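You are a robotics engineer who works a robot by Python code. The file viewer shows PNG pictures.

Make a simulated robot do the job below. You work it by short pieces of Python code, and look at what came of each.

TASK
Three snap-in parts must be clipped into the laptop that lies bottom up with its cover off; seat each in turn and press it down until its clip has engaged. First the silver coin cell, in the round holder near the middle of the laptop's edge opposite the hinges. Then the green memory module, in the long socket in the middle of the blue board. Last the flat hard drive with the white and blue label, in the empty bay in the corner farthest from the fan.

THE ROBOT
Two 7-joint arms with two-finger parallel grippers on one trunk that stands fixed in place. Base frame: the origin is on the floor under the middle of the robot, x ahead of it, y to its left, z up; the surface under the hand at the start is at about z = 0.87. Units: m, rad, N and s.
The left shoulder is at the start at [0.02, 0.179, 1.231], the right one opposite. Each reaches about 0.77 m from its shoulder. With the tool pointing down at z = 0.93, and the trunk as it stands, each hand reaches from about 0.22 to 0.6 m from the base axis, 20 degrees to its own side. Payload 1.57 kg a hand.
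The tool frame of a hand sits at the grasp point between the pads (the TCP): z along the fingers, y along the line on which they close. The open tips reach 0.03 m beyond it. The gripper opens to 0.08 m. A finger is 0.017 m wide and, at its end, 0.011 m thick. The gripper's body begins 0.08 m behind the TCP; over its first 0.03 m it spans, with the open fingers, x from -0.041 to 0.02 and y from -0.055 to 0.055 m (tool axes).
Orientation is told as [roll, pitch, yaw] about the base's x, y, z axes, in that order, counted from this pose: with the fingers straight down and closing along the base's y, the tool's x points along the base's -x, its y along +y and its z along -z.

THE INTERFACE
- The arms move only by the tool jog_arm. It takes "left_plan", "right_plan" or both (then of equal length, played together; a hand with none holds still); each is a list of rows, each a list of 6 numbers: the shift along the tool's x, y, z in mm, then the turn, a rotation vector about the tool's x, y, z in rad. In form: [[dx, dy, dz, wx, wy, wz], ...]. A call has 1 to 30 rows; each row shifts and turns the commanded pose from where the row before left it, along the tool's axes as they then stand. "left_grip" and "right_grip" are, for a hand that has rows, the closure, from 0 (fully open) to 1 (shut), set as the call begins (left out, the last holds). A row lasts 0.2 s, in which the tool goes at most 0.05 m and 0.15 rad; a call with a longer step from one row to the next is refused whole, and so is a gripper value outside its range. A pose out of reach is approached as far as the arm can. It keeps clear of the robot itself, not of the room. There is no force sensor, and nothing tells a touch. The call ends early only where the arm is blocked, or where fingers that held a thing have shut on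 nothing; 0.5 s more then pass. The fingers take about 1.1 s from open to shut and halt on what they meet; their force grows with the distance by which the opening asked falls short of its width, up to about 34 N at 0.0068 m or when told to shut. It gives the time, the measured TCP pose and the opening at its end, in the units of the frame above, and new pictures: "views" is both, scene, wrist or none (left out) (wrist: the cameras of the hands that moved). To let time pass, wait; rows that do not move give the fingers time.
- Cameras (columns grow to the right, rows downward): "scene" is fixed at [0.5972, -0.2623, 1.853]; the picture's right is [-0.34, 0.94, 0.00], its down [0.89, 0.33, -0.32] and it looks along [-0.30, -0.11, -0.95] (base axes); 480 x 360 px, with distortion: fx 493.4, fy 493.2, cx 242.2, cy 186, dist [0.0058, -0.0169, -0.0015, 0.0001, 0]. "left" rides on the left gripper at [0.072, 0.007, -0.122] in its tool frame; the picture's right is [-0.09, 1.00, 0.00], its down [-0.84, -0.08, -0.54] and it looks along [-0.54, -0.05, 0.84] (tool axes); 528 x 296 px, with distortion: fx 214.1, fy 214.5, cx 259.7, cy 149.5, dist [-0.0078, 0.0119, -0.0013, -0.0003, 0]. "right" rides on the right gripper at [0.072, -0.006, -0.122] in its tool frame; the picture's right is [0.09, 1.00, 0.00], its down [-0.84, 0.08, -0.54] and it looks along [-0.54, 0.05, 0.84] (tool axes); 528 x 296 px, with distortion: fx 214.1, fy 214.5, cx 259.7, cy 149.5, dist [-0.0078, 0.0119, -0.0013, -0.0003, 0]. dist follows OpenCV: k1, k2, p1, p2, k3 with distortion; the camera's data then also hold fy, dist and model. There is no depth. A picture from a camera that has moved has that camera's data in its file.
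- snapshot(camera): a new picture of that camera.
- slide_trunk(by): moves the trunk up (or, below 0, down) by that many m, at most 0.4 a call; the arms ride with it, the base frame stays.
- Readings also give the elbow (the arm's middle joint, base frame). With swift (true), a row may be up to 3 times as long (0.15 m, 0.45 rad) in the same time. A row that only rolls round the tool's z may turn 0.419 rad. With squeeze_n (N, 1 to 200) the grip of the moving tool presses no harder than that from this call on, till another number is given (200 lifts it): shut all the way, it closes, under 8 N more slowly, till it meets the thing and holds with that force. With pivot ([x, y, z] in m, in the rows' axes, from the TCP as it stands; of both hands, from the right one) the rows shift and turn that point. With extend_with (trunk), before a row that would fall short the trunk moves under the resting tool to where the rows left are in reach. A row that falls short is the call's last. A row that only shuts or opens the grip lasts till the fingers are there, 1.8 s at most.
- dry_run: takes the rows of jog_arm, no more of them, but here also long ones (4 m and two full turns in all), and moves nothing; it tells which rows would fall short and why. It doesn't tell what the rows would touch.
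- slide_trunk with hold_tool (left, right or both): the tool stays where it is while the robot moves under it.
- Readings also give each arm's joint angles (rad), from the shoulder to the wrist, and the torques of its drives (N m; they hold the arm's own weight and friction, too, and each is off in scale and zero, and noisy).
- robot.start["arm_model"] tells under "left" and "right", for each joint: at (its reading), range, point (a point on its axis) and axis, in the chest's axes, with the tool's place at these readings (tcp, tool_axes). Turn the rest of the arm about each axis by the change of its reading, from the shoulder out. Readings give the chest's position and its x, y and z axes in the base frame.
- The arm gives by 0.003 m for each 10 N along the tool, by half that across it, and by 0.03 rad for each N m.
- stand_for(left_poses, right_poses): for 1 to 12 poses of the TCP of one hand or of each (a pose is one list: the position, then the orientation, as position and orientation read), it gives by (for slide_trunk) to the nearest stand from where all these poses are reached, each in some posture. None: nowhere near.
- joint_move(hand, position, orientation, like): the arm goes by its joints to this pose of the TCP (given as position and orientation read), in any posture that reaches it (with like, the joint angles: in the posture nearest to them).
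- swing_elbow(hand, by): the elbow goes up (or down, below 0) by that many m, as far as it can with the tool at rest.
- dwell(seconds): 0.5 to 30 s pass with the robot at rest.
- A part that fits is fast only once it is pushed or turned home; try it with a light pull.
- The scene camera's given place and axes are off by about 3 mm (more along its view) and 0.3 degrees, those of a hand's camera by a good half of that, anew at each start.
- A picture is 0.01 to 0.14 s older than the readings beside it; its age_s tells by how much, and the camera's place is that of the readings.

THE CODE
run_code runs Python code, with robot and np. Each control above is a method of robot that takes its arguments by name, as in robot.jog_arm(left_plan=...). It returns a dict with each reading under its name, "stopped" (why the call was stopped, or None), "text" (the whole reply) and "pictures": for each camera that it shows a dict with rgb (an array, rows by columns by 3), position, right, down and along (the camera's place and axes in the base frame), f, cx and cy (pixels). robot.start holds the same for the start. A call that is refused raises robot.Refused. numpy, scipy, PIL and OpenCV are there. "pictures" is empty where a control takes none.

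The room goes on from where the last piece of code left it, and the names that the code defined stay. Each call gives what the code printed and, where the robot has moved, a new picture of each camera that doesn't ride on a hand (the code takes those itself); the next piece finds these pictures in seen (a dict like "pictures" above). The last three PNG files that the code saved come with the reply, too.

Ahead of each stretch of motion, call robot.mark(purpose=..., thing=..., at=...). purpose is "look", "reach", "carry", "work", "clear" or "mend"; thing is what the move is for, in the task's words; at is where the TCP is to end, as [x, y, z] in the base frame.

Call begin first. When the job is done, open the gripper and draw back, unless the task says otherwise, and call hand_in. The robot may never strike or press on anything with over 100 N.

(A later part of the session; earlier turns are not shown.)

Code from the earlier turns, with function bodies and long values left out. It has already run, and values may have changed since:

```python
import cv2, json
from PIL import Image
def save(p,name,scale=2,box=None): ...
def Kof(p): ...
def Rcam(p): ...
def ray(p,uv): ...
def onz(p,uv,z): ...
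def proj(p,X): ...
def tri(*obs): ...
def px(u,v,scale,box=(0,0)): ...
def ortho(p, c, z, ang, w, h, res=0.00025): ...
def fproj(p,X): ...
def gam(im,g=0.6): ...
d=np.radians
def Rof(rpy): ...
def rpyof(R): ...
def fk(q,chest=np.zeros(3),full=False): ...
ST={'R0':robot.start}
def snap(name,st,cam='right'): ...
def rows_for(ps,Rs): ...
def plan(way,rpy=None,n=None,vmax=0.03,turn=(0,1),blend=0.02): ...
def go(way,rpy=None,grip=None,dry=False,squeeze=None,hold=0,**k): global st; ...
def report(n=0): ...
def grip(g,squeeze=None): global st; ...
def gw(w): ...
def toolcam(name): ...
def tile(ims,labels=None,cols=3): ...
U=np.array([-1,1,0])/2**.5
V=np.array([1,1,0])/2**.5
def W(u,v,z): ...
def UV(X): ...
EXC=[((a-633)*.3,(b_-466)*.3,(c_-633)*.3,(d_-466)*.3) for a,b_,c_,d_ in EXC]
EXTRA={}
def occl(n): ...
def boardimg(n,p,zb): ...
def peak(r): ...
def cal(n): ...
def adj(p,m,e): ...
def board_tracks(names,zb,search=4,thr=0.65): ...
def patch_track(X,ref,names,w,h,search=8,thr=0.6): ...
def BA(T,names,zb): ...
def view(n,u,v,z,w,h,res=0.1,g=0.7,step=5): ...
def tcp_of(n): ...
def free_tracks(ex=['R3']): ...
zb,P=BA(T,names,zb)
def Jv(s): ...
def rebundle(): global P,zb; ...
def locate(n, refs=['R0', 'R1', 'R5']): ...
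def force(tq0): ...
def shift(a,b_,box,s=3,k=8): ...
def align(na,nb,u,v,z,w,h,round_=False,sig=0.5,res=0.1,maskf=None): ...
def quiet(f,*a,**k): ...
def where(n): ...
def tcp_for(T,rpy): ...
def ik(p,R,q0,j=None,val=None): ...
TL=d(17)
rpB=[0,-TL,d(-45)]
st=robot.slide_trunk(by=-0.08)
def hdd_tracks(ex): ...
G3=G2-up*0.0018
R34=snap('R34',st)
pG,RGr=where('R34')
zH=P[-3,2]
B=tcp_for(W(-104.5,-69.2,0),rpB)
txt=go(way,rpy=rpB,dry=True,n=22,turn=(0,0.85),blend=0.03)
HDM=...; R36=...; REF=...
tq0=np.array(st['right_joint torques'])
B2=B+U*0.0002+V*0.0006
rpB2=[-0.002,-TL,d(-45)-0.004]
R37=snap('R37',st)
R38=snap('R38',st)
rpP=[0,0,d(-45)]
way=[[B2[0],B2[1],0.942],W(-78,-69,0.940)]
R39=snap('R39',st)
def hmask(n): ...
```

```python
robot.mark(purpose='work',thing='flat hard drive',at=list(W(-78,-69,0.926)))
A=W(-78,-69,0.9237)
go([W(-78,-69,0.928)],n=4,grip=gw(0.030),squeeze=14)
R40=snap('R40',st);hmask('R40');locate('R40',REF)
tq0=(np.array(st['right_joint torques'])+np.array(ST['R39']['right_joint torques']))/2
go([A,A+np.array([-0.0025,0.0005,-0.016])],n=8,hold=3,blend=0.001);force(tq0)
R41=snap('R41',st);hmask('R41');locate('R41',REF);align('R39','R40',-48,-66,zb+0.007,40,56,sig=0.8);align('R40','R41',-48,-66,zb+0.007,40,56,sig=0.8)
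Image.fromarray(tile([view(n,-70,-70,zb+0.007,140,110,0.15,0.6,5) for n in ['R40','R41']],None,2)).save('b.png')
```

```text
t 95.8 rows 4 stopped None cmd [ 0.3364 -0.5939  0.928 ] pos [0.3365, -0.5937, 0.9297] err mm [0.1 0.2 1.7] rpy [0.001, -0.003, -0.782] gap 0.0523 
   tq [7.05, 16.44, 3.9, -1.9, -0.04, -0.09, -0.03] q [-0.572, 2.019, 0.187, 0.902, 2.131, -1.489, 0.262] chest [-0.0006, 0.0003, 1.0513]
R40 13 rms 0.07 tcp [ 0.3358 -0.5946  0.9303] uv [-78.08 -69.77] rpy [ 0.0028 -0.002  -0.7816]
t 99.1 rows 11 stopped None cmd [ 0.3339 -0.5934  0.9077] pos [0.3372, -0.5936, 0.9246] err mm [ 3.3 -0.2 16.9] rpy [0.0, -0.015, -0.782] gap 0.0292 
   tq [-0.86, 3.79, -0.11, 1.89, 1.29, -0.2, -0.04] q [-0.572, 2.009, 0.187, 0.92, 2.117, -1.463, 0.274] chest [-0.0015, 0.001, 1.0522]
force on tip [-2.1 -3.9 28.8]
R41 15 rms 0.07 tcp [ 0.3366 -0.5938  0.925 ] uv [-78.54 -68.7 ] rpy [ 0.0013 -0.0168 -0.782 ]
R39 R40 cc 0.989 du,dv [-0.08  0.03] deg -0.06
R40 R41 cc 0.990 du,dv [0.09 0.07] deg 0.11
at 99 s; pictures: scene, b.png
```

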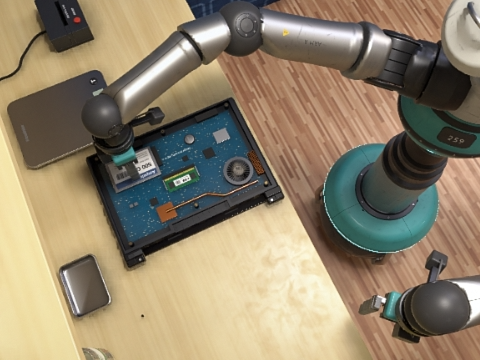

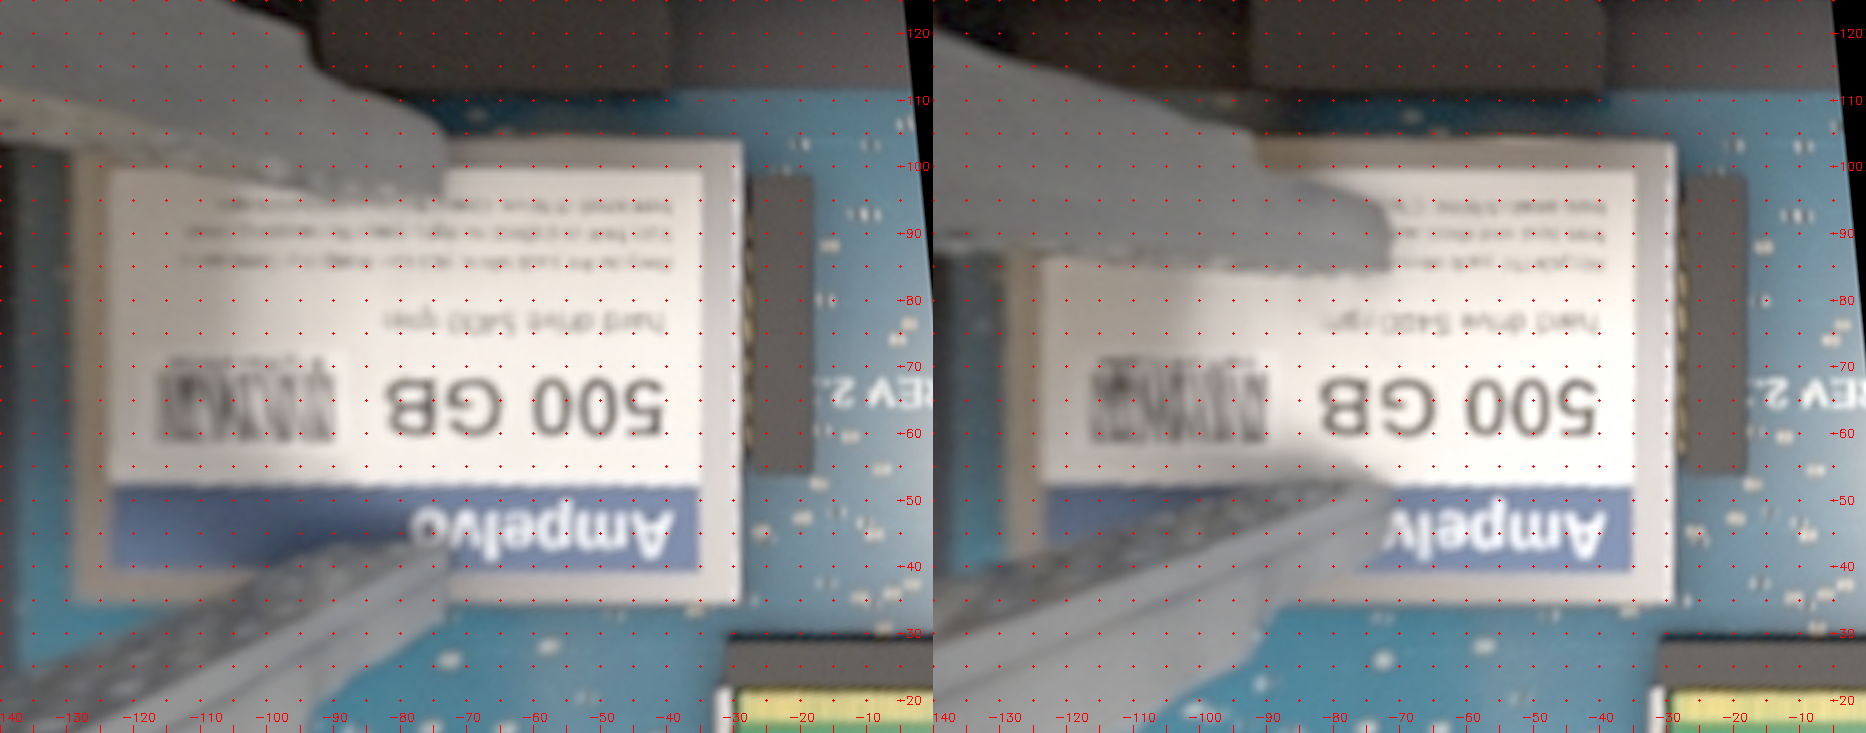

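```python
go([A+np.array([-0.004,-0.0005,-0.025])],n=4,hold=3);force(tq0)
R42=snap('R42',st);hmask('R42');locate('R42',REF);align('R41','R42',-48,-66,zb+0.007,40,56,sig=0.8)
Image.fromarray(tile([view(n,-70,-70,zb+0.007,140,110,0.15,0.6,5) for n in ['R41','R42']],None,2)).save('b.png')
```

```text
t 100.6 rows 7 stopped None cmd [ 0.3324 -0.5944  0.8987] pos [0.337, -0.5935, 0.9246] err mm [ 4.6  0.9 25.9] rpy [-0.001, -0.023, -0.782] gap 0.0292 
   tq [-4.93, -3.86, -2.77, 3.36, 1.49, -0.46, -0.09] q [-0.567, 2.004, 0.187, 0.929, 2.11, -1.456, 0.278] chest [-0.0012, 0.0018, 1.051]
force on tip [-1.7 -4.4 44.2]
R42 15 rms 0.07 tcp [ 0.3364 -0.5936  0.925 ] uv [-78.53 -68.68] rpy [ 0.0014 -0.0239 -0.7821]
R41 R42 cc 0.998 du,dv [0.01 0.01] deg 0.00
at 101 s; pictures: scene, b.png
```

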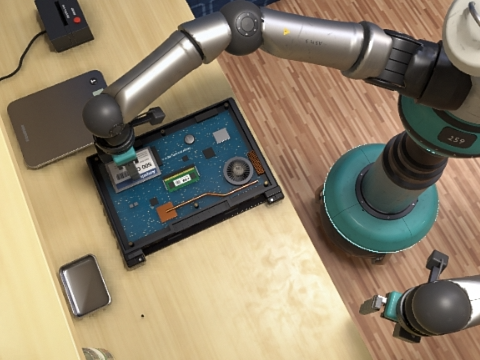

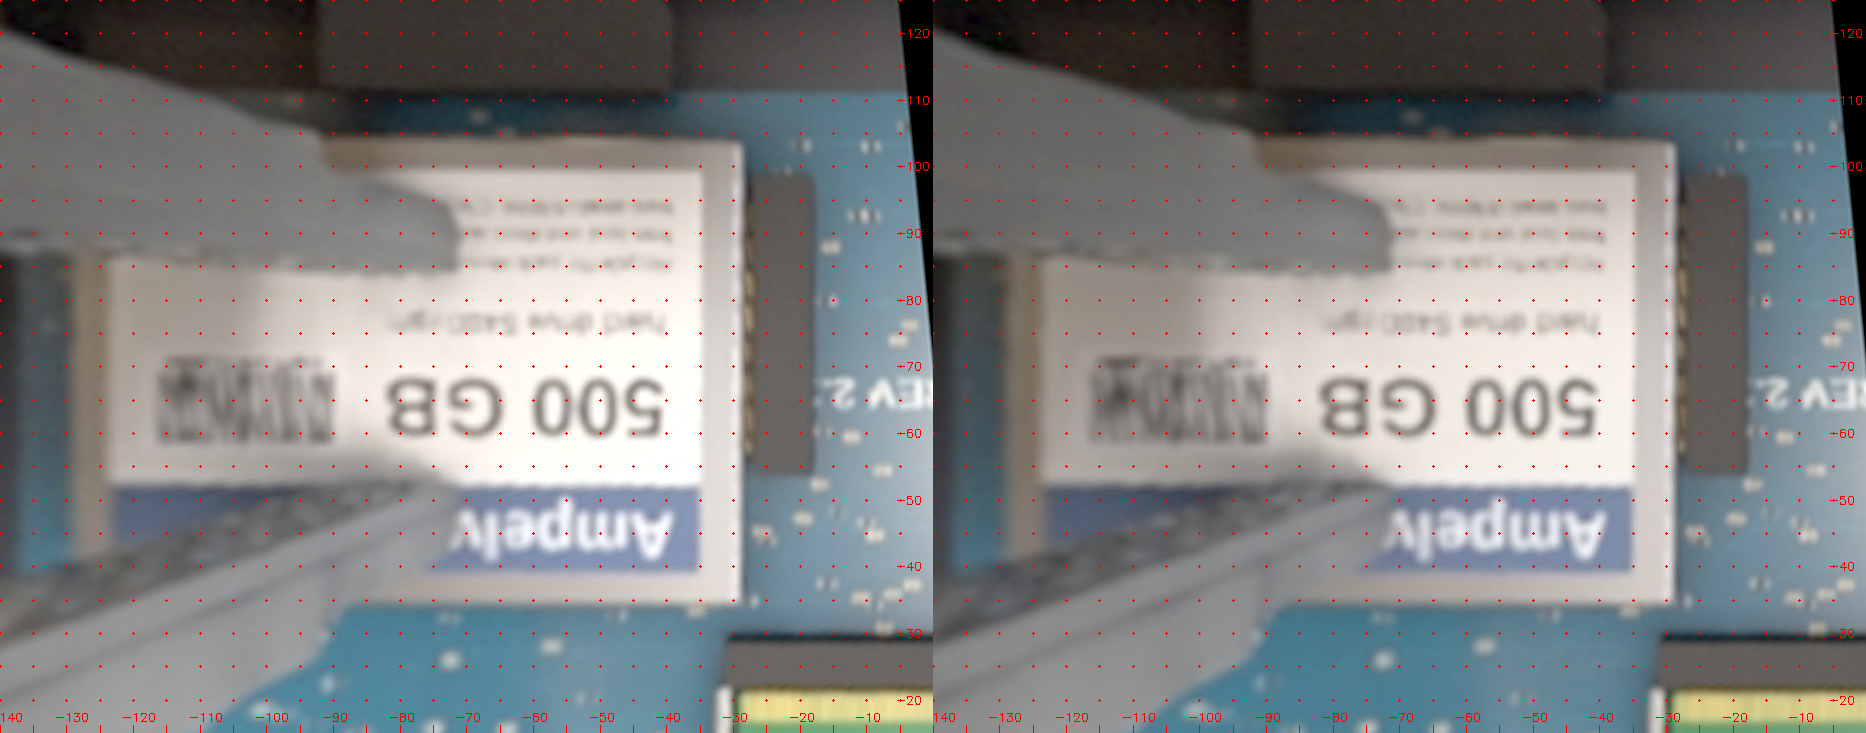

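```python
robot.mark(purpose='work',thing='flat hard drive',at=list(W(-104,-67.3,0.920)))
go([A+np.array([-0.0025,0.0,-0.016]),A,W(-78,-69,0.929)],n=7,blend=0.001)
R43=snap('R43',st);hmask('R43');locate('R43',REF);align('R40','R43',-48,-66,zb+0.007,40,56,sig=0.8)
go([W(-104,-66.8,0.929)],n=5,grip=0,squeeze=30)
R44=snap('R44',st);hmask('R44');locate('R44',REF);align('R43','R44',-48,-66,zb+0.007,40,56,sig=0.8)
def edge_v(n,u0,u1,v,z,ch=0,half=2.5):
    im=ortho(cal(n),W((u0+u1)/2,v,z),z,d(135),(u1-u0)/1000,2*half/1000,0.0001)[...,ch].astype(float)
    im=cv2.GaussianBlur(im,(0,0),sigmaX=15,sigmaY=2);g=np.abs(np.diff(im,axis=0))**3;ys=(np.arange(g.shape[0])+.5)*.1-half+v
    y=(g*ys[:,None]).sum(0)/g.sum(0);x=np.linspace(u0,u1,len(y));k=np.polyfit(x,y,1);return round(float(y.mean()),2),round(float(np.degrees(k[0])),2)
for n in ['R38','R39','R44']:
    print(n,'label',edge_v(n,-120,-38,-99.5,zb+0.007),'blue',edge_v(n,-120,-38,-52.5,zb+0.007,half=1.8))
print('board edge',edge_v('R1',-30,45,-112.8,zb,2),edge_v('R9',-30,70,-112.8,zb,2),edge_v('R1',-130,-102,-112.8,zb,2),edge_v('R39',-35,-12,-112.8,zb,2),'ram',edge_v('R29',-27,25,-16,zb+0.005),edge_v('R25',-27,25,-16,zb+0.005))
Image.fromarray(tile([view(n,-70,-70,zb+0.007,140,125,0.15,0.6,5) for n in ['R43','R44']],None,2)).save('b.png')
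```

```text
t 102.3 rows 7 stopped None cmd [ 0.3364 -0.5939  0.929 ] pos [0.337, -0.593, 0.9304] err mm [0.6 0.9 1.4] rpy [0.0, -0.003, -0.782] gap 0.0292 
   tq [7.17, 16.59, 3.94, -2.15, 0.04, -0.16, -0.02] q [-0.578, 2.019, 0.199, 0.897, 2.126, -1.496, 0.264] chest [0.0004, 0.0003, 1.0511]
R43 15 rms 0.07 tcp [ 0.3364 -0.594   0.9315] uv [-78.2  -68.97] rpy [ 0.0012 -0.0034 -0.7828]
R40 R43 cc 0.992 du,dv [0.1  0.04] deg 0.08
t 103.7 rows 5 stopped None cmd [ 0.3563 -0.6108  0.929 ] pos [0.359, -0.6097, 0.9286] err mm [ 2.7  1.1 -0.4] rpy [0.001, 0.0, -0.783] gap 0.0796 
   tq [8.29, 11.98, 2.51, -2.37, 0.01, -0.02, -0.03] q [-0.916, 2.121, 0.342, 0.548, 2.288, -1.543, 0.094] chest [0.0005, 0.0003, 1.0511]
R44 12 rms 0.06 tcp [ 0.3575 -0.6103  0.9295] uv [-104.57  -65.53] rpy [ 0.0029 -0.002  -0.7834]
R43 R44 cc 0.955 du,dv [0.08 0.05] deg -0.10
R38 label (-99.21, 0.35) blue (-51.67, 0.21)
R39 label (-99.59, 0.28) blue (-52.4, 0.21)
R44 label (-99.53, 0.41) blue (-52.31, 0.26)
board edge (-112.64, 0.01) (-112.72, 0.21) (-112.58, 0.07) (-112.94, 0.46) ram (-16.13, -0.28) (-16.55, -0.12)
at 104 s; pictures: scene, b.png
```

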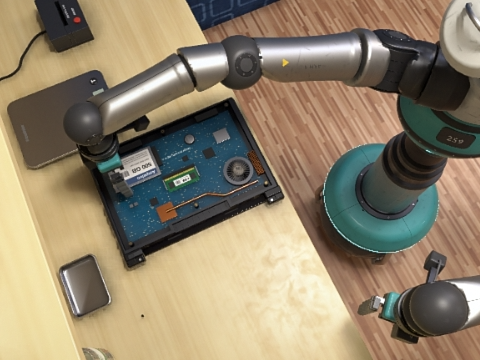

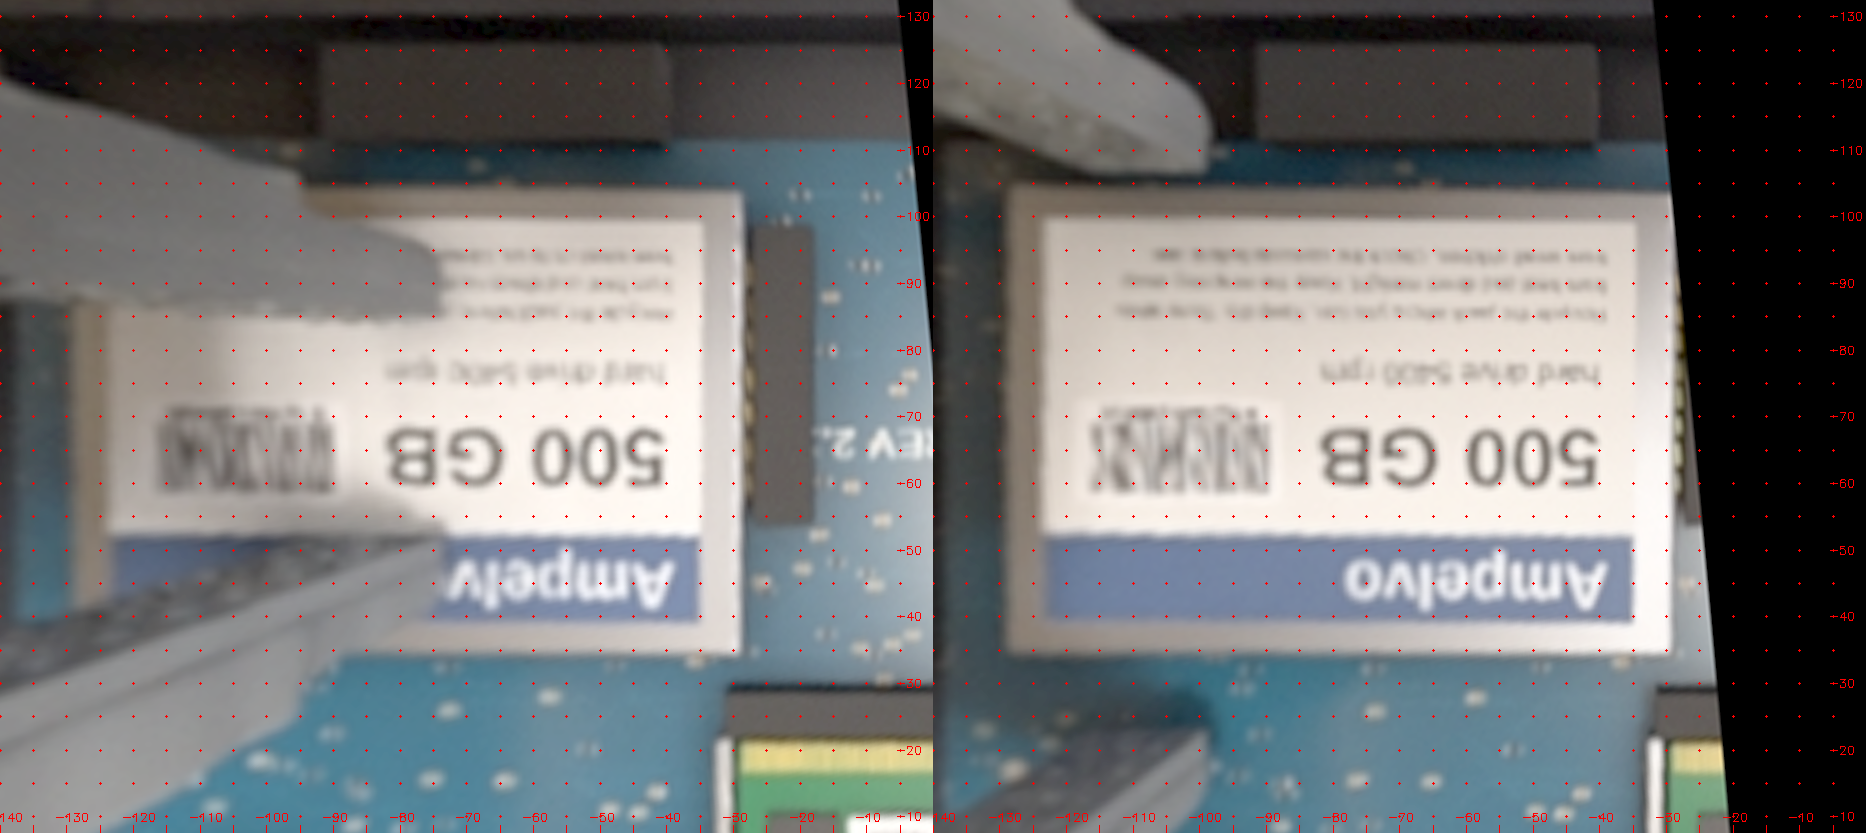

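```python
go([W(-103,-68.3,0.927),W(-103,-68.3,0.9195)],n=4,blend=0.001)
R45=snap('R45',st);hmask('R45');locate('R45',REF);align('R44','R45',-60,-66,zb+0.007,46,56,sig=0.8)
tq0=np.array(st['right_joint torques'])
grip(1,squeeze=1);force(tq0)
R46=snap('R46',st);hmask('R46');locate('R46',REF);align('R45','R46',-75,-66,zb+0.007,80,56,sig=0.8)
Image.fromarray(tile([view(n,-70,-70,zb+0.007,140,125,0.15,0.6,5) for n in ['R45','R46']],None,2)).save('b.png')
```

```text
t 104.8 rows 4 stopped None cmd [ 0.3545 -0.6111  0.9195] pos [0.3544, -0.6108, 0.9203] err mm [-0.1  0.3  0.8] rpy [-0.001, -0.002, -0.783] gap 0.0796 
   tq [7.64, 11.71, 2.78, -2.18, 0.02, 0.02, 0.03] q [-0.892, 2.098, 0.33, 0.602, 2.267, -1.511, 0.112] chest [0.0004, 0.0003, 1.0511]
R45 12 rms 0.06 tcp [ 0.3542 -0.6113  0.9206] uv [-103.01  -68.63] rpy [ 0.0016 -0.0025 -0.7837]
R44 R45 cc 0.994 du,dv [-0.02 -0.02] deg 0.04
t 105.8 rows 1 stopped None cmd [ 0.3545 -0.6111  0.9195] pos [0.3538, -0.6122, 0.9201] err mm [-0.7 -1.1  0.6] rpy [-0.002, -0.003, -0.784] gap 0.0699 
   tq [8.23, 13.4, 3.04, -1.95, 0.47, -0.1, 0.0] q [-0.892, 2.096, 0.328, 0.602, 2.267, -1.511, 0.113] chest [0.0003, 0.0002, 1.0511]
force on tip [-0.7 -1.8 -1.8]
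R46 12 rms 0.07 tcp [ 0.3536 -0.612   0.9203] uv [-103.06  -69.58] rpy [-0.0002 -0.0024 -0.7849]
R45 R46 cc 0.983 du,dv [ 0.01 -0.  ] deg 0.06
at 106 s; pictures: scene, b.png
```

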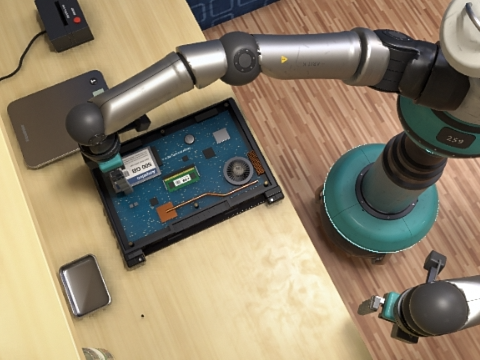

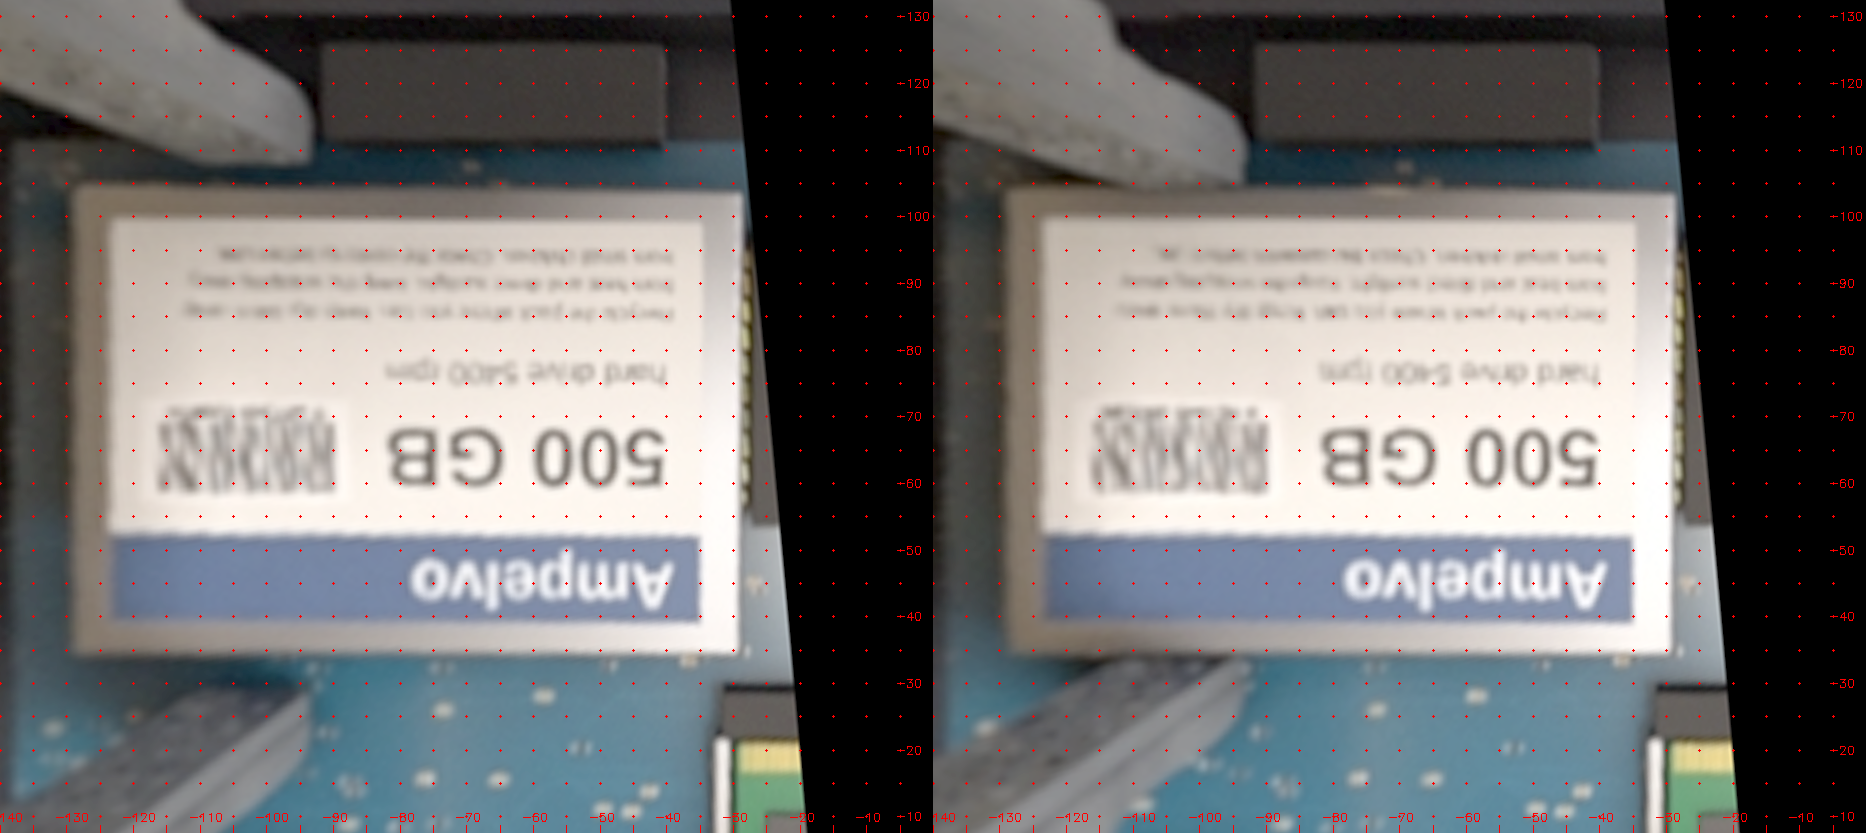

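```python
go([W(-103,-66.8,0.9200)],n=2,hold=1);force(tq0)
R47=snap('R47',st);hmask('R47');locate('R47',REF);align('R45','R47',-75,-66,zb+0.007,80,56,sig=0.8)
```

```text
t 106.5 rows 3 stopped None cmd [ 0.3556 -0.6101  0.92  ] pos [0.3542, -0.6119, 0.9201] err mm [-1.4 -1.8  0.1] rpy [-0.004, -0.003, -0.784] gap 0.0701 
   tq [8.45, 14.52, 3.78, -2.07, 0.98, -0.15, -0.04] q [-0.892, 2.098, 0.328, 0.604, 2.265, -1.511, 0.115] chest [0.0003, -0.0001, 1.0511]
force on tip [-1.8 -3.4 -3.2]
R47 12 rms 0.08 tcp [ 0.3537 -0.6119  0.9206] uv [-103.04  -69.52] rpy [-0.0031 -0.0026 -0.7855]
R45 R47 cc 0.989 du,dv [-0.03 -0.06] deg 0.04
at 107 s; pictures: scene
```

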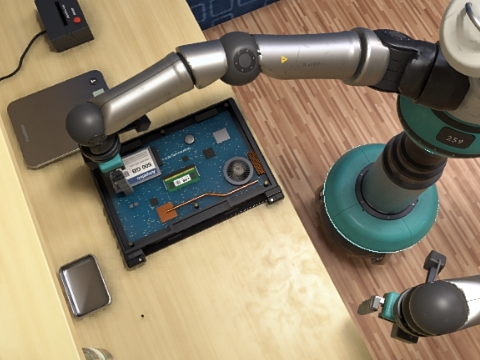

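```python
locate('R16',['R0','R1','R5','R9'])
Image.fromarray(view('R16',55,-83,zb+0.004,40,40,0.07,0.7)).save('c.png')
way=[W(-103,-68.3,0.945),W(53.7,-81.6,0.945),W(53.7,-81.6,0.928)]
txt=go(way+[W(53.7,-81.6,0.918)],dry=True,vmax=0.035,blend=0.012);print(txt)
print(go(way+[W(53.7,-81.6,0.918),W(53.7,-81.6,0.95),W(60,0,1.0)],dry=True,vmax=0.035,blend=0.002))
robot.mark(purpose='clear',thing='flat hard drive',at=list(way[0]))
go([W(-103,-69,0.9200)],n=2,hold=1,grip=gw(0.078),squeeze=30)
R48=snap('R48',st);hmask('R48');locate('R48',REF);align('R45','R48',-75,-66,zb+0.007,80,56,sig=0.8)
```

```text
R16 11 rms 0.07 tcp [ 0.2329 -0.5112  0.9243] uv [ 53.6  -83.57] rpy [ 0.0011 -0.0039 -0.0001]
every row is in reach
every row is in reach
t 110.5 rows 3 stopped None cmd [ 0.354  -0.6116  0.92  ] pos [0.3553, -0.6128, 0.9214] err mm [ 1.3 -1.2  1.4] rpy [-0.002, -0.003, -0.784] gap 0.0783 
   tq [7.59, 12.68, 2.79, -2.44, 0.03, -0.11, -0.05] q [-0.901, 2.103, 0.333, 0.586, 2.271, -1.518, 0.106] chest [0.0005, 0.0003, 1.0511]
R48 12 rms 0.06 tcp [ 0.354  -0.6124  0.9218] uv [-103.57  -69.61] rpy [-0.0009 -0.0023 -0.7853]
R45 R48 cc 0.969 du,dv [-0.01 -0.05] deg -0.04
at 110 s; pictures: scene, c.png
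```

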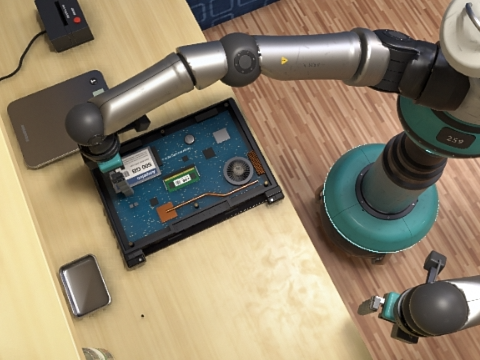

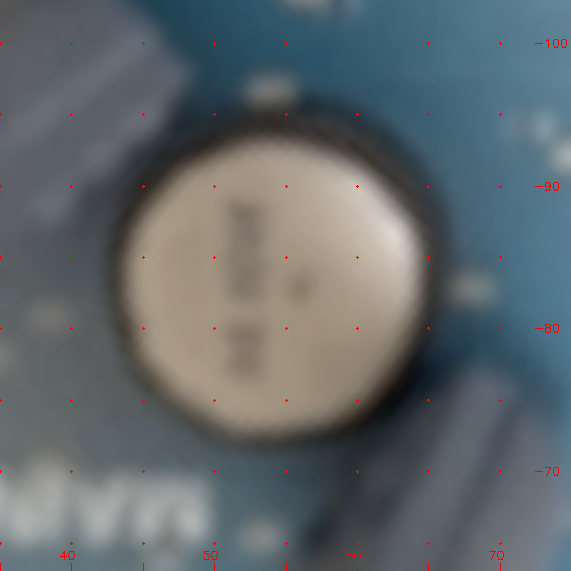

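```python
go([W(-103,-69,0.940)],n=3)
robot.mark(purpose='work',thing='silver coin cell',at=list(W(54.2,-83.7,0.919)))
go([W(54.2,-83.7,0.945),W(54.2,-83.7,0.927)],grip=gw(0.027),vmax=0.035,blend=0.012)
R49=snap('R49',st);EXTRA['R49']=EXTRA['R5'];save(R49,'r.png',3)
EXC+=[(-132,-108,-25,-30),(-32,-22,40,12)]
REFC=['R0','R1','R5','R9']
locate('R49',REFC);align('R16','R49',54,-83,zb+0.004,30,30,12)
Image.fromarray(tile([view(n,55,-83,zb+0.004,40,40,0.07,0.7) for n in ['R16','R49']],None,2)).save('c.png')
```

```text
t 111.4 rows 3 stopped None cmd [ 0.354  -0.6116  0.94  ] pos [0.3544, -0.6108, 0.941] err mm [0.4 0.8 1. ] rpy [-0.004, -0.001, -0.784] gap 0.0783 
   tq [8.07, 12.95, 2.54, -2.38, 0.0, -0.12, -0.03] q [-0.888, 2.126, 0.34, 0.536, 2.271, -1.573, 0.087] chest [0.0004, 0.0003, 1.0511]
t 113.5 rows 8 stopped None cmd [ 0.2325 -0.5109  0.927 ] pos [0.2315, -0.5094, 0.9284] err mm [-1.   1.5  1.4] rpy [-0.002, -0.002, -0.785] gap 0.027 
   tq [2.91, 14.86, 5.39, -1.78, 0.06, -0.05, -0.04] q [0.513, 2.105, -0.703, 1.756, 2.005, -1.379, 0.616] chest [0.0003, 0.0003, 1.0516]
R49 20 rms 0.07 tcp [ 0.2313 -0.5105  0.9282] uv [ 55.14 -84.31] rpy [-0.001  -0.0036 -0.7848]
R16 R49 cc 0.939 du,dv [-0.01 -0.05] deg 17.29
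at 114 s; pictures: scene, r.png, c.png
```

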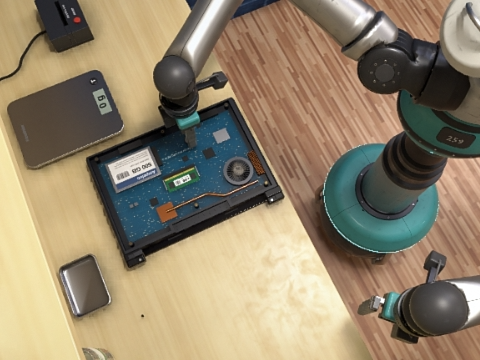

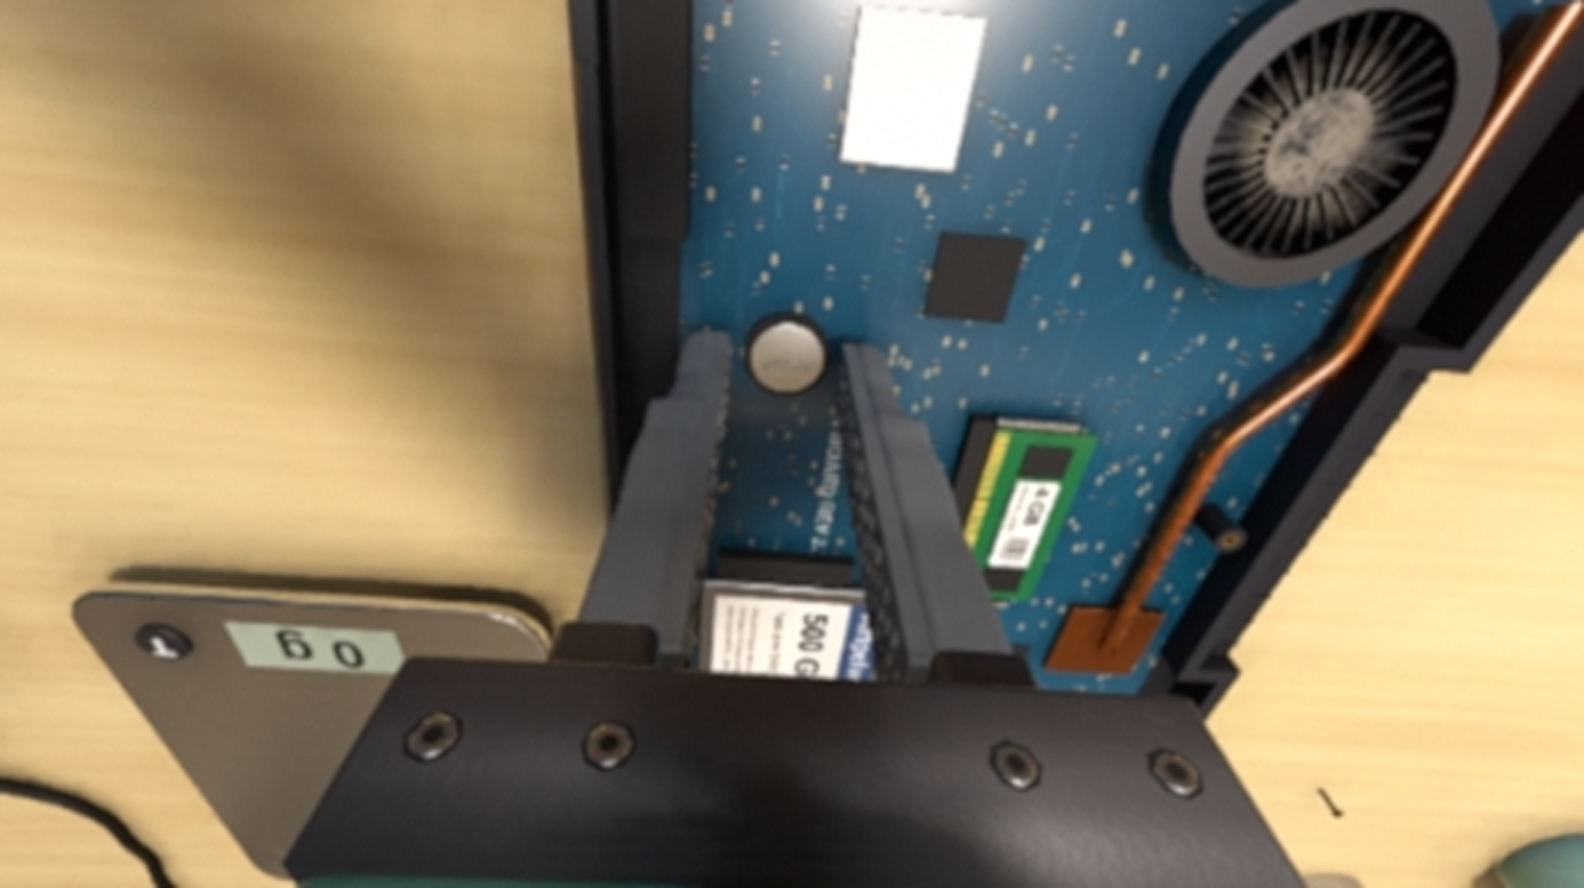

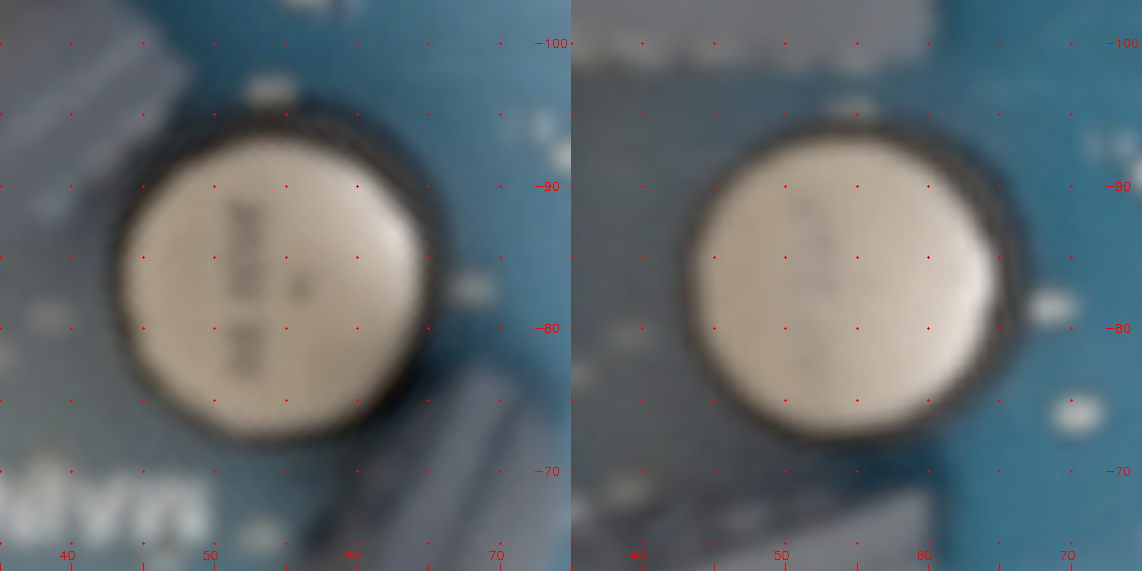

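```python
go([W(53.6,-83.3,0.9178)],n=3)
R50=snap('R50',st);EXTRA['R50']=EXTRA['R5'];locate('R50',REFC);align('R49','R50',54,-83,zb+0.004,30,30,10)
tq0=np.array(st['right_joint torques'])
grip(1,squeeze=1);force(tq0)
R51=snap('R51',st);EXTRA['R51']=EXTRA['R5']
grip(gw(0.028),squeeze=14)
R52=snap('R52',st);EXTRA['R52']=EXTRA['R5']
locate('R51',REFC);locate('R52',REFC);align('R50','R51',54,-83,zb+0.004,30,30,10);align('R50','R52',54,-83,zb+0.004,30,30,12)
Image.fromarray(tile([view(n,55,-83,zb+0.004,40,40,0.07,0.7) for n in ['R50','R51','R52']],None,3)).save('c.png')
```

```text
t 114.5 rows 3 stopped None cmd [ 0.2332 -0.511   0.9178] pos [0.233, -0.5096, 0.9179] err mm [-0.2  1.4  0.1] rpy [-0.002, -0.002, -0.785] gap 0.027 
   tq [2.59, 14.48, 5.44, -1.76, -0.05, 0.0, -0.04] q [0.508, 2.091, -0.719, 1.759, 1.991, -1.358, 0.621] chest [0.0003, 0.0003, 1.0516]
R50 20 rms 0.10 tcp [ 0.2328 -0.5108  0.9188] uv [ 53.88 -83.48] rpy [-0.0007 -0.0036 -0.7852]
R49 R50 cc 0.975 du,dv [ 0.07 -0.05] deg -0.68
t 115.5 rows 1 stopped None cmd [ 0.2332 -0.511   0.9178] pos [0.2332, -0.5096, 0.9177] err mm [ 0.   1.4 -0.1] rpy [-0.002, -0.002, -0.785] gap 0.019 
   tq [2.6, 14.83, 5.28, -1.72, -0.06, -0.11, -0.05] q [0.508, 2.091, -0.719, 1.759, 1.991, -1.356, 0.621] chest [0.0004, 0.0003, 1.0516]
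force on tip [ 0.6 -0.  -0.3]
t 116.0 rows 1 stopped None cmd [ 0.2332 -0.511   0.9178] pos [0.2332, -0.5096, 0.9177] err mm [ 0.   1.4 -0.1] rpy [-0.002, -0.002, -0.785] gap 0.028 
   tq [2.83, 14.78, 5.36, -1.58, 0.02, -0.11, -0.02] q [0.508, 2.091, -0.719, 1.758, 1.991, -1.358, 0.621] chest [0.0004, 0.0003, 1.0516]
R51 19 rms 0.13 tcp [ 0.233  -0.5109  0.9186] uv [ 53.69 -83.42] rpy [-0.0007 -0.0034 -0.7849]
R52 20 rms 0.13 tcp [ 0.233  -0.511   0.9186] uv [ 53.66 -83.42] rpy [-0.0005 -0.0033 -0.7849]
R50 R51 cc 0.895 du,dv [-0.04 -0.05] deg -0.87
R50 R52 cc 0.997 du,dv [-0.05  0.01] deg -0.76
at 116 s; pictures: scene, c.png
```

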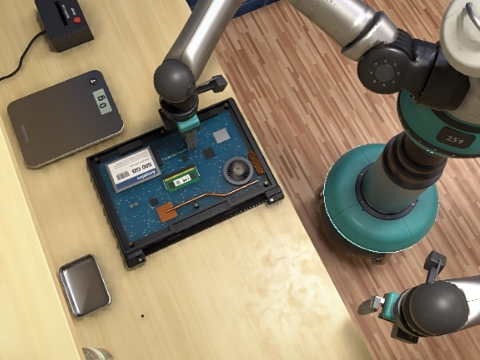

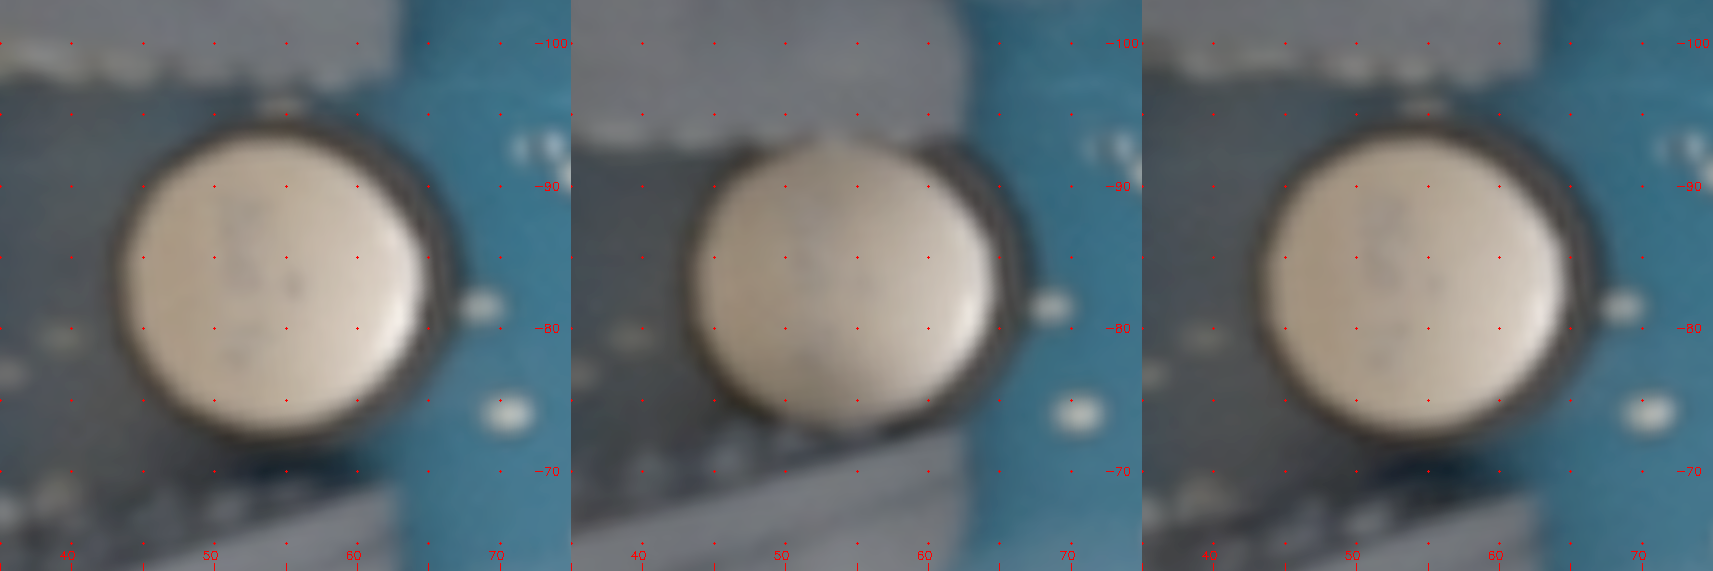

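```python
go([W(53.6,-84.5,0.9178)],n=2)
R53=snap('R53',st);EXTRA['R53']=EXTRA['R5'];p_,R_=locate('R53',REFC)
if UV(p_+0.03*R_[:,2])[1]<-84.1:
    tq0=np.mean([ST[n]['right_joint torques'] for n in ['R50','R52','R53']],0)
    grip(1,squeeze=1);force(tq0)
    R54=snap('R54',st);EXTRA['R54']=EXTRA['R5']
    grip(gw(0.030),squeeze=14)
    R55=snap('R55',st);EXTRA['R55']=EXTRA['R5']
    locate('R54',REFC);locate('R55',REFC);align('R52','R54',54,-83,zb+0.004,30,30,10);align('R52','R55',54,-83,zb+0.004,30,30,12)
    Image.fromarray(tile([view(n,55,-83,zb+0.004,40,40,0.07,0.7) for n in ['R53','R54','R55']],None,3)).save('c.png')
```

```text
t 116.7 rows 2 stopped None cmd [ 0.2323 -0.5118  0.9178] pos [0.2309, -0.5123, 0.9187] err mm [-1.4 -0.5  0.9] rpy [-0.002, -0.002, -0.785] gap 0.028 
   tq [3.12, 15.5, 5.28, -1.79, 0.07, -0.13, -0.07] q [0.513, 2.093, -0.728, 1.756, 1.993, -1.356, 0.614] chest [0.0004, 0.0003, 1.0516]
R53 20 rms 0.08 tcp [ 0.2315 -0.5125  0.9187] uv [ 53.67 -85.58] rpy [-0.0007 -0.0029 -0.785 ]
t 117.7 rows 1 stopped None cmd [ 0.2323 -0.5118  0.9178] pos [0.2323, -0.5106, 0.918] err mm [-0.   1.2  0.2] rpy [0.003, -0.002, -0.783] gap 0.0195 
   tq [2.9, 15.4, 4.67, -2.01, -0.48, -0.47, -0.06] q [0.513, 2.093, -0.726, 1.756, 1.995, -1.356, 0.614] chest [0.0005, 0.0004, 1.0516]
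force on tip [1.9 1.7 0.2]
t 118.3 rows 1 stopped None cmd [ 0.2323 -0.5118  0.9178] pos [0.2317, -0.5107, 0.9191] err mm [-0.6  1.1  1.3] rpy [0.002, -0.002, -0.785] gap 0.0303 
   tq [2.25, 15.24, 5.76, -1.41, 0.01, -0.08, 0.01] q [0.517, 2.094, -0.731, 1.758, 1.995, -1.354, 0.613] chest [0.0005, 0.0003, 1.0516]
R54 19 rms 0.11 tcp [ 0.2325 -0.5115  0.9188] uv [ 53.72 -84.08] rpy [ 0.0023 -0.0028 -0.7849]
R55 20 rms 0.07 tcp [ 0.2314 -0.5119  0.9188] uv [ 54.13 -85.18] rpy [ 0.0024 -0.0026 -0.7854]
R52 R54 cc 0.926 du,dv [-0.04 -0.81] deg 4.11
R52 R55 cc 0.986 du,dv [ 0.05 -0.79] deg -2.44
at 118 s; pictures: scene, c.png
```

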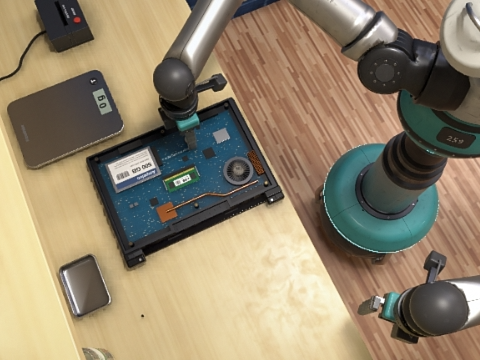

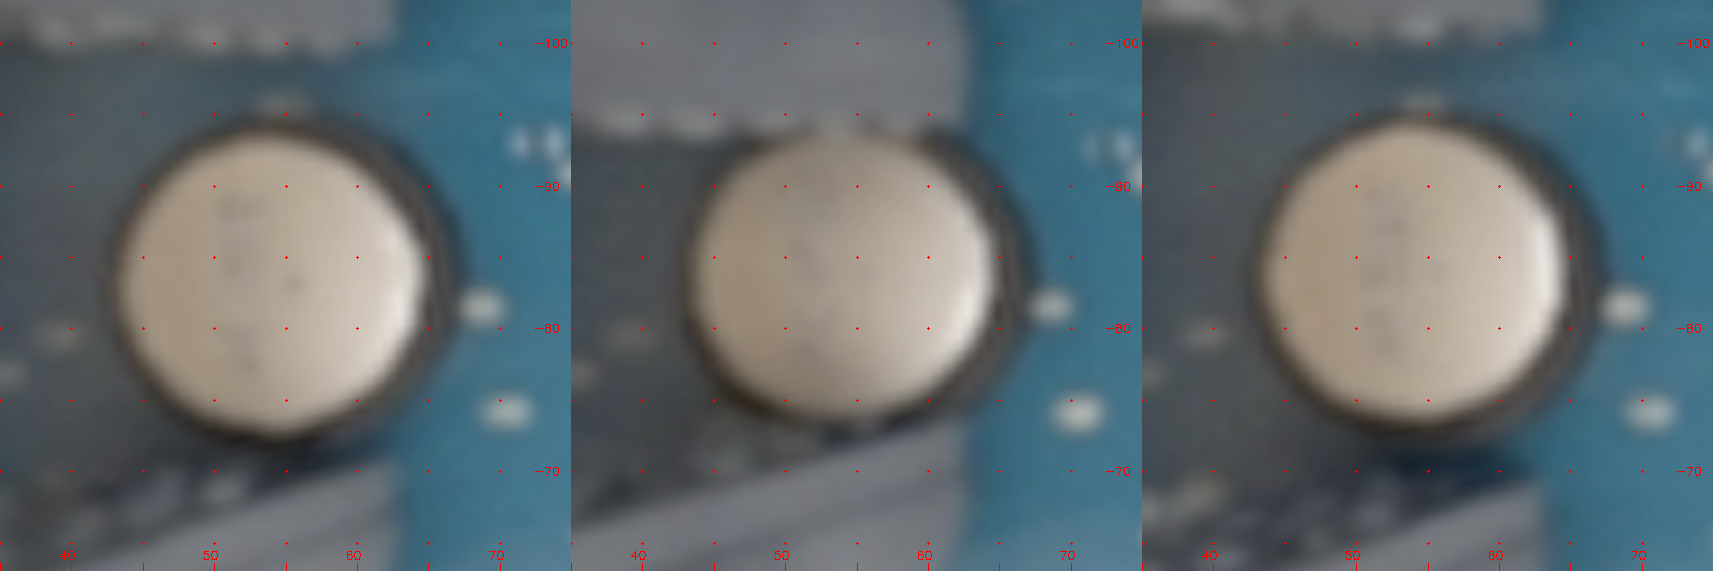

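```python
def shot(n,ref='R52'):
    snap(n,st);EXTRA[n]=EXTRA['R5'];locate(n,REFC);align(ref,n,54,-83,zb+0.004,30,30,11)
go([W(53.6,-83.3,0.9192)],n=2);shot('R56')
tq0=np.mean([ST[n]['right_joint torques'] for n in ['R50','R52','R53','R55','R56']],0)
grip(1,squeeze=1);force(tq0);shot('R57')
Image.fromarray(tile([view(n,55,-83,zb+0.004,40,40,0.07,0.7) for n in ['R52','R56','R57']],None,3)).save('c.png')
```

```text
t 118.8 rows 2 stopped None cmd [ 0.2332 -0.511   0.9192] pos [0.2325, -0.5111, 0.9198] err mm [-0.7 -0.1  0.6] rpy [0.002, -0.001, -0.783] gap 0.0303 
   tq [2.28, 14.31, 5.55, -1.69, 0.07, -0.14, 0.01] q [0.513, 2.093, -0.723, 1.756, 1.997, -1.36, 0.614] chest [0.0004, 0.0003, 1.0516]
R56 20 rms 0.08 tcp [ 0.2323 -0.5115  0.9199] uv [ 53.74 -84.2 ] rpy [ 0.0022 -0.0038 -0.7847]
R52 R56 cc 0.988 du,dv [ 0.07 -0.72] deg 1.44
t 120.6 rows 1 stopped None cmd [ 0.2332 -0.511   0.9192] pos [0.2328, -0.5111, 0.9224] err mm [-0.4 -0.1  3.2] rpy [0.004, -0.001, -0.783] gap 0.018 
   tq [2.35, 14.28, 4.54, -1.55, -0.06, -0.17, -0.03] q [0.515, 2.094, -0.717, 1.754, 1.998, -1.363, 0.614] chest [0.0003, 0.0005, 1.0516]
force on tip [0.4 0.4 2.5]
R57 19 rms 0.08 tcp [ 0.2326 -0.511   0.922 ] uv [ 53.87 -83.65] rpy [ 0.0032 -0.0035 -0.7848]
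R52 R57 cc 0.868 du,dv [-0.01 -0.19] deg 5.38
at 121 s; pictures: scene, c.png
```

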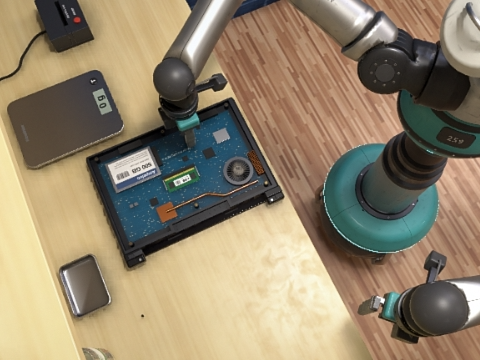

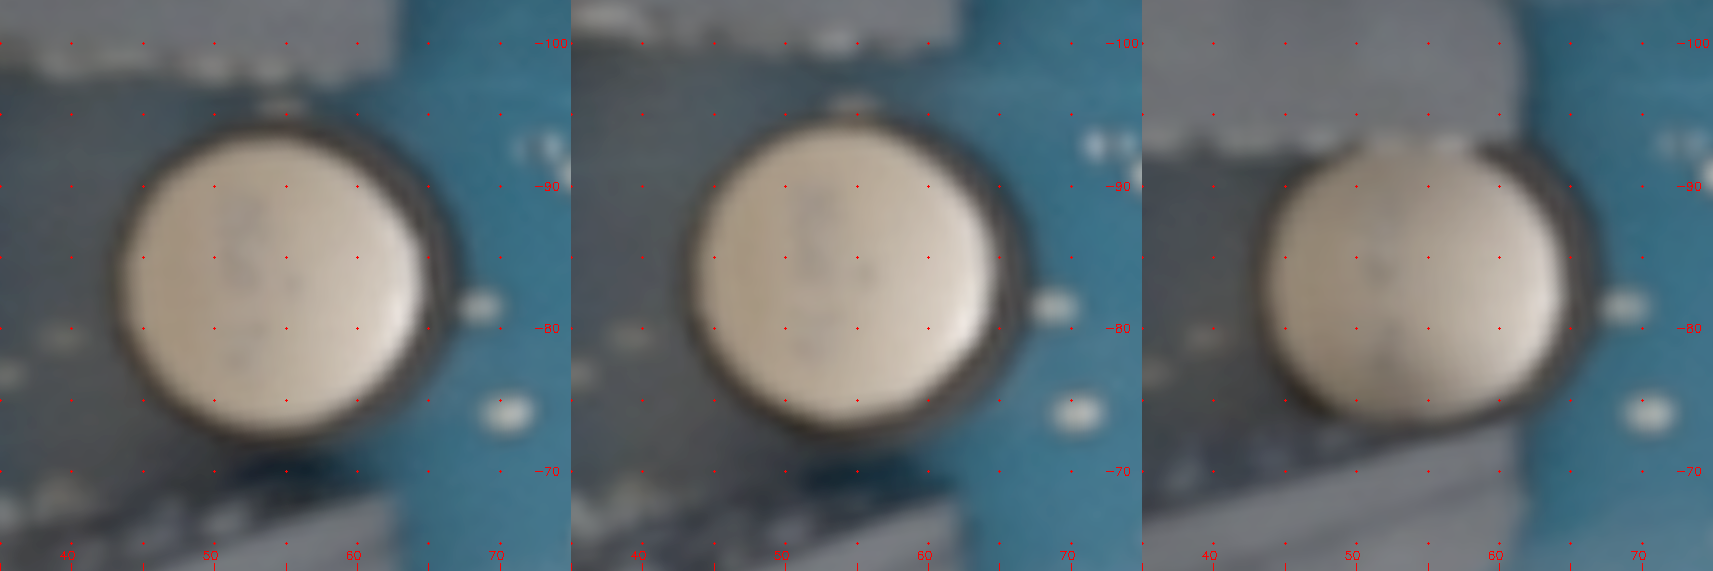

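```python
grip(gw(0.026),squeeze=14);shot('R58')
go([W(53.6,-83.0,0.9177)],n=2);shot('R59')
Image.fromarray(tile([view(n,55,-83,zb+0.004,40,40,0.07,0.7) for n in ['R52','R58','R59']],None,3)).save('c.png')
```

```text
t 123.8 rows 1 stopped None cmd [ 0.2332 -0.511   0.9192] pos [0.2318, -0.5111, 0.9196] err mm [-1.4 -0.1  0.4] rpy [0.003, -0.004, -0.787] gap 0.0259 
   tq [2.21, 14.41, 5.42, -1.22, -0.02, -0.03, 0.01] q [0.515, 2.094, -0.724, 1.759, 1.995, -1.356, 0.618] chest [0.0006, 0.0003, 1.0515]
R58 20 rms 0.11 tcp [ 0.2324 -0.5114  0.92  ] uv [ 53.75 -84.06] rpy [ 0.001  -0.0049 -0.7858]
R52 R58 cc 0.986 du,dv [-0.03 -0.04] deg 1.89
t 124.5 rows 2 stopped None cmd [ 0.2334 -0.5108  0.9177] pos [0.2333, -0.51, 0.9192] err mm [-0.1  0.8  1.5] rpy [0.003, -0.004, -0.787] gap 0.0259 
   tq [3.2, 14.72, 5.23, -1.57, -0.01, 0.02, -0.02] q [0.513, 2.093, -0.724, 1.759, 1.993, -1.354, 0.62] chest [0.0004, 0.0003, 1.0516]
R59 20 rms 0.08 tcp [ 0.2328 -0.511   0.9188] uv [ 53.69 -83.51] rpy [ 0.0028 -0.0047 -0.7856]
R52 R59 cc 0.994 du,dv [ 0.04 -0.  ] deg 1.55
at 125 s; pictures: scene, c.png
```

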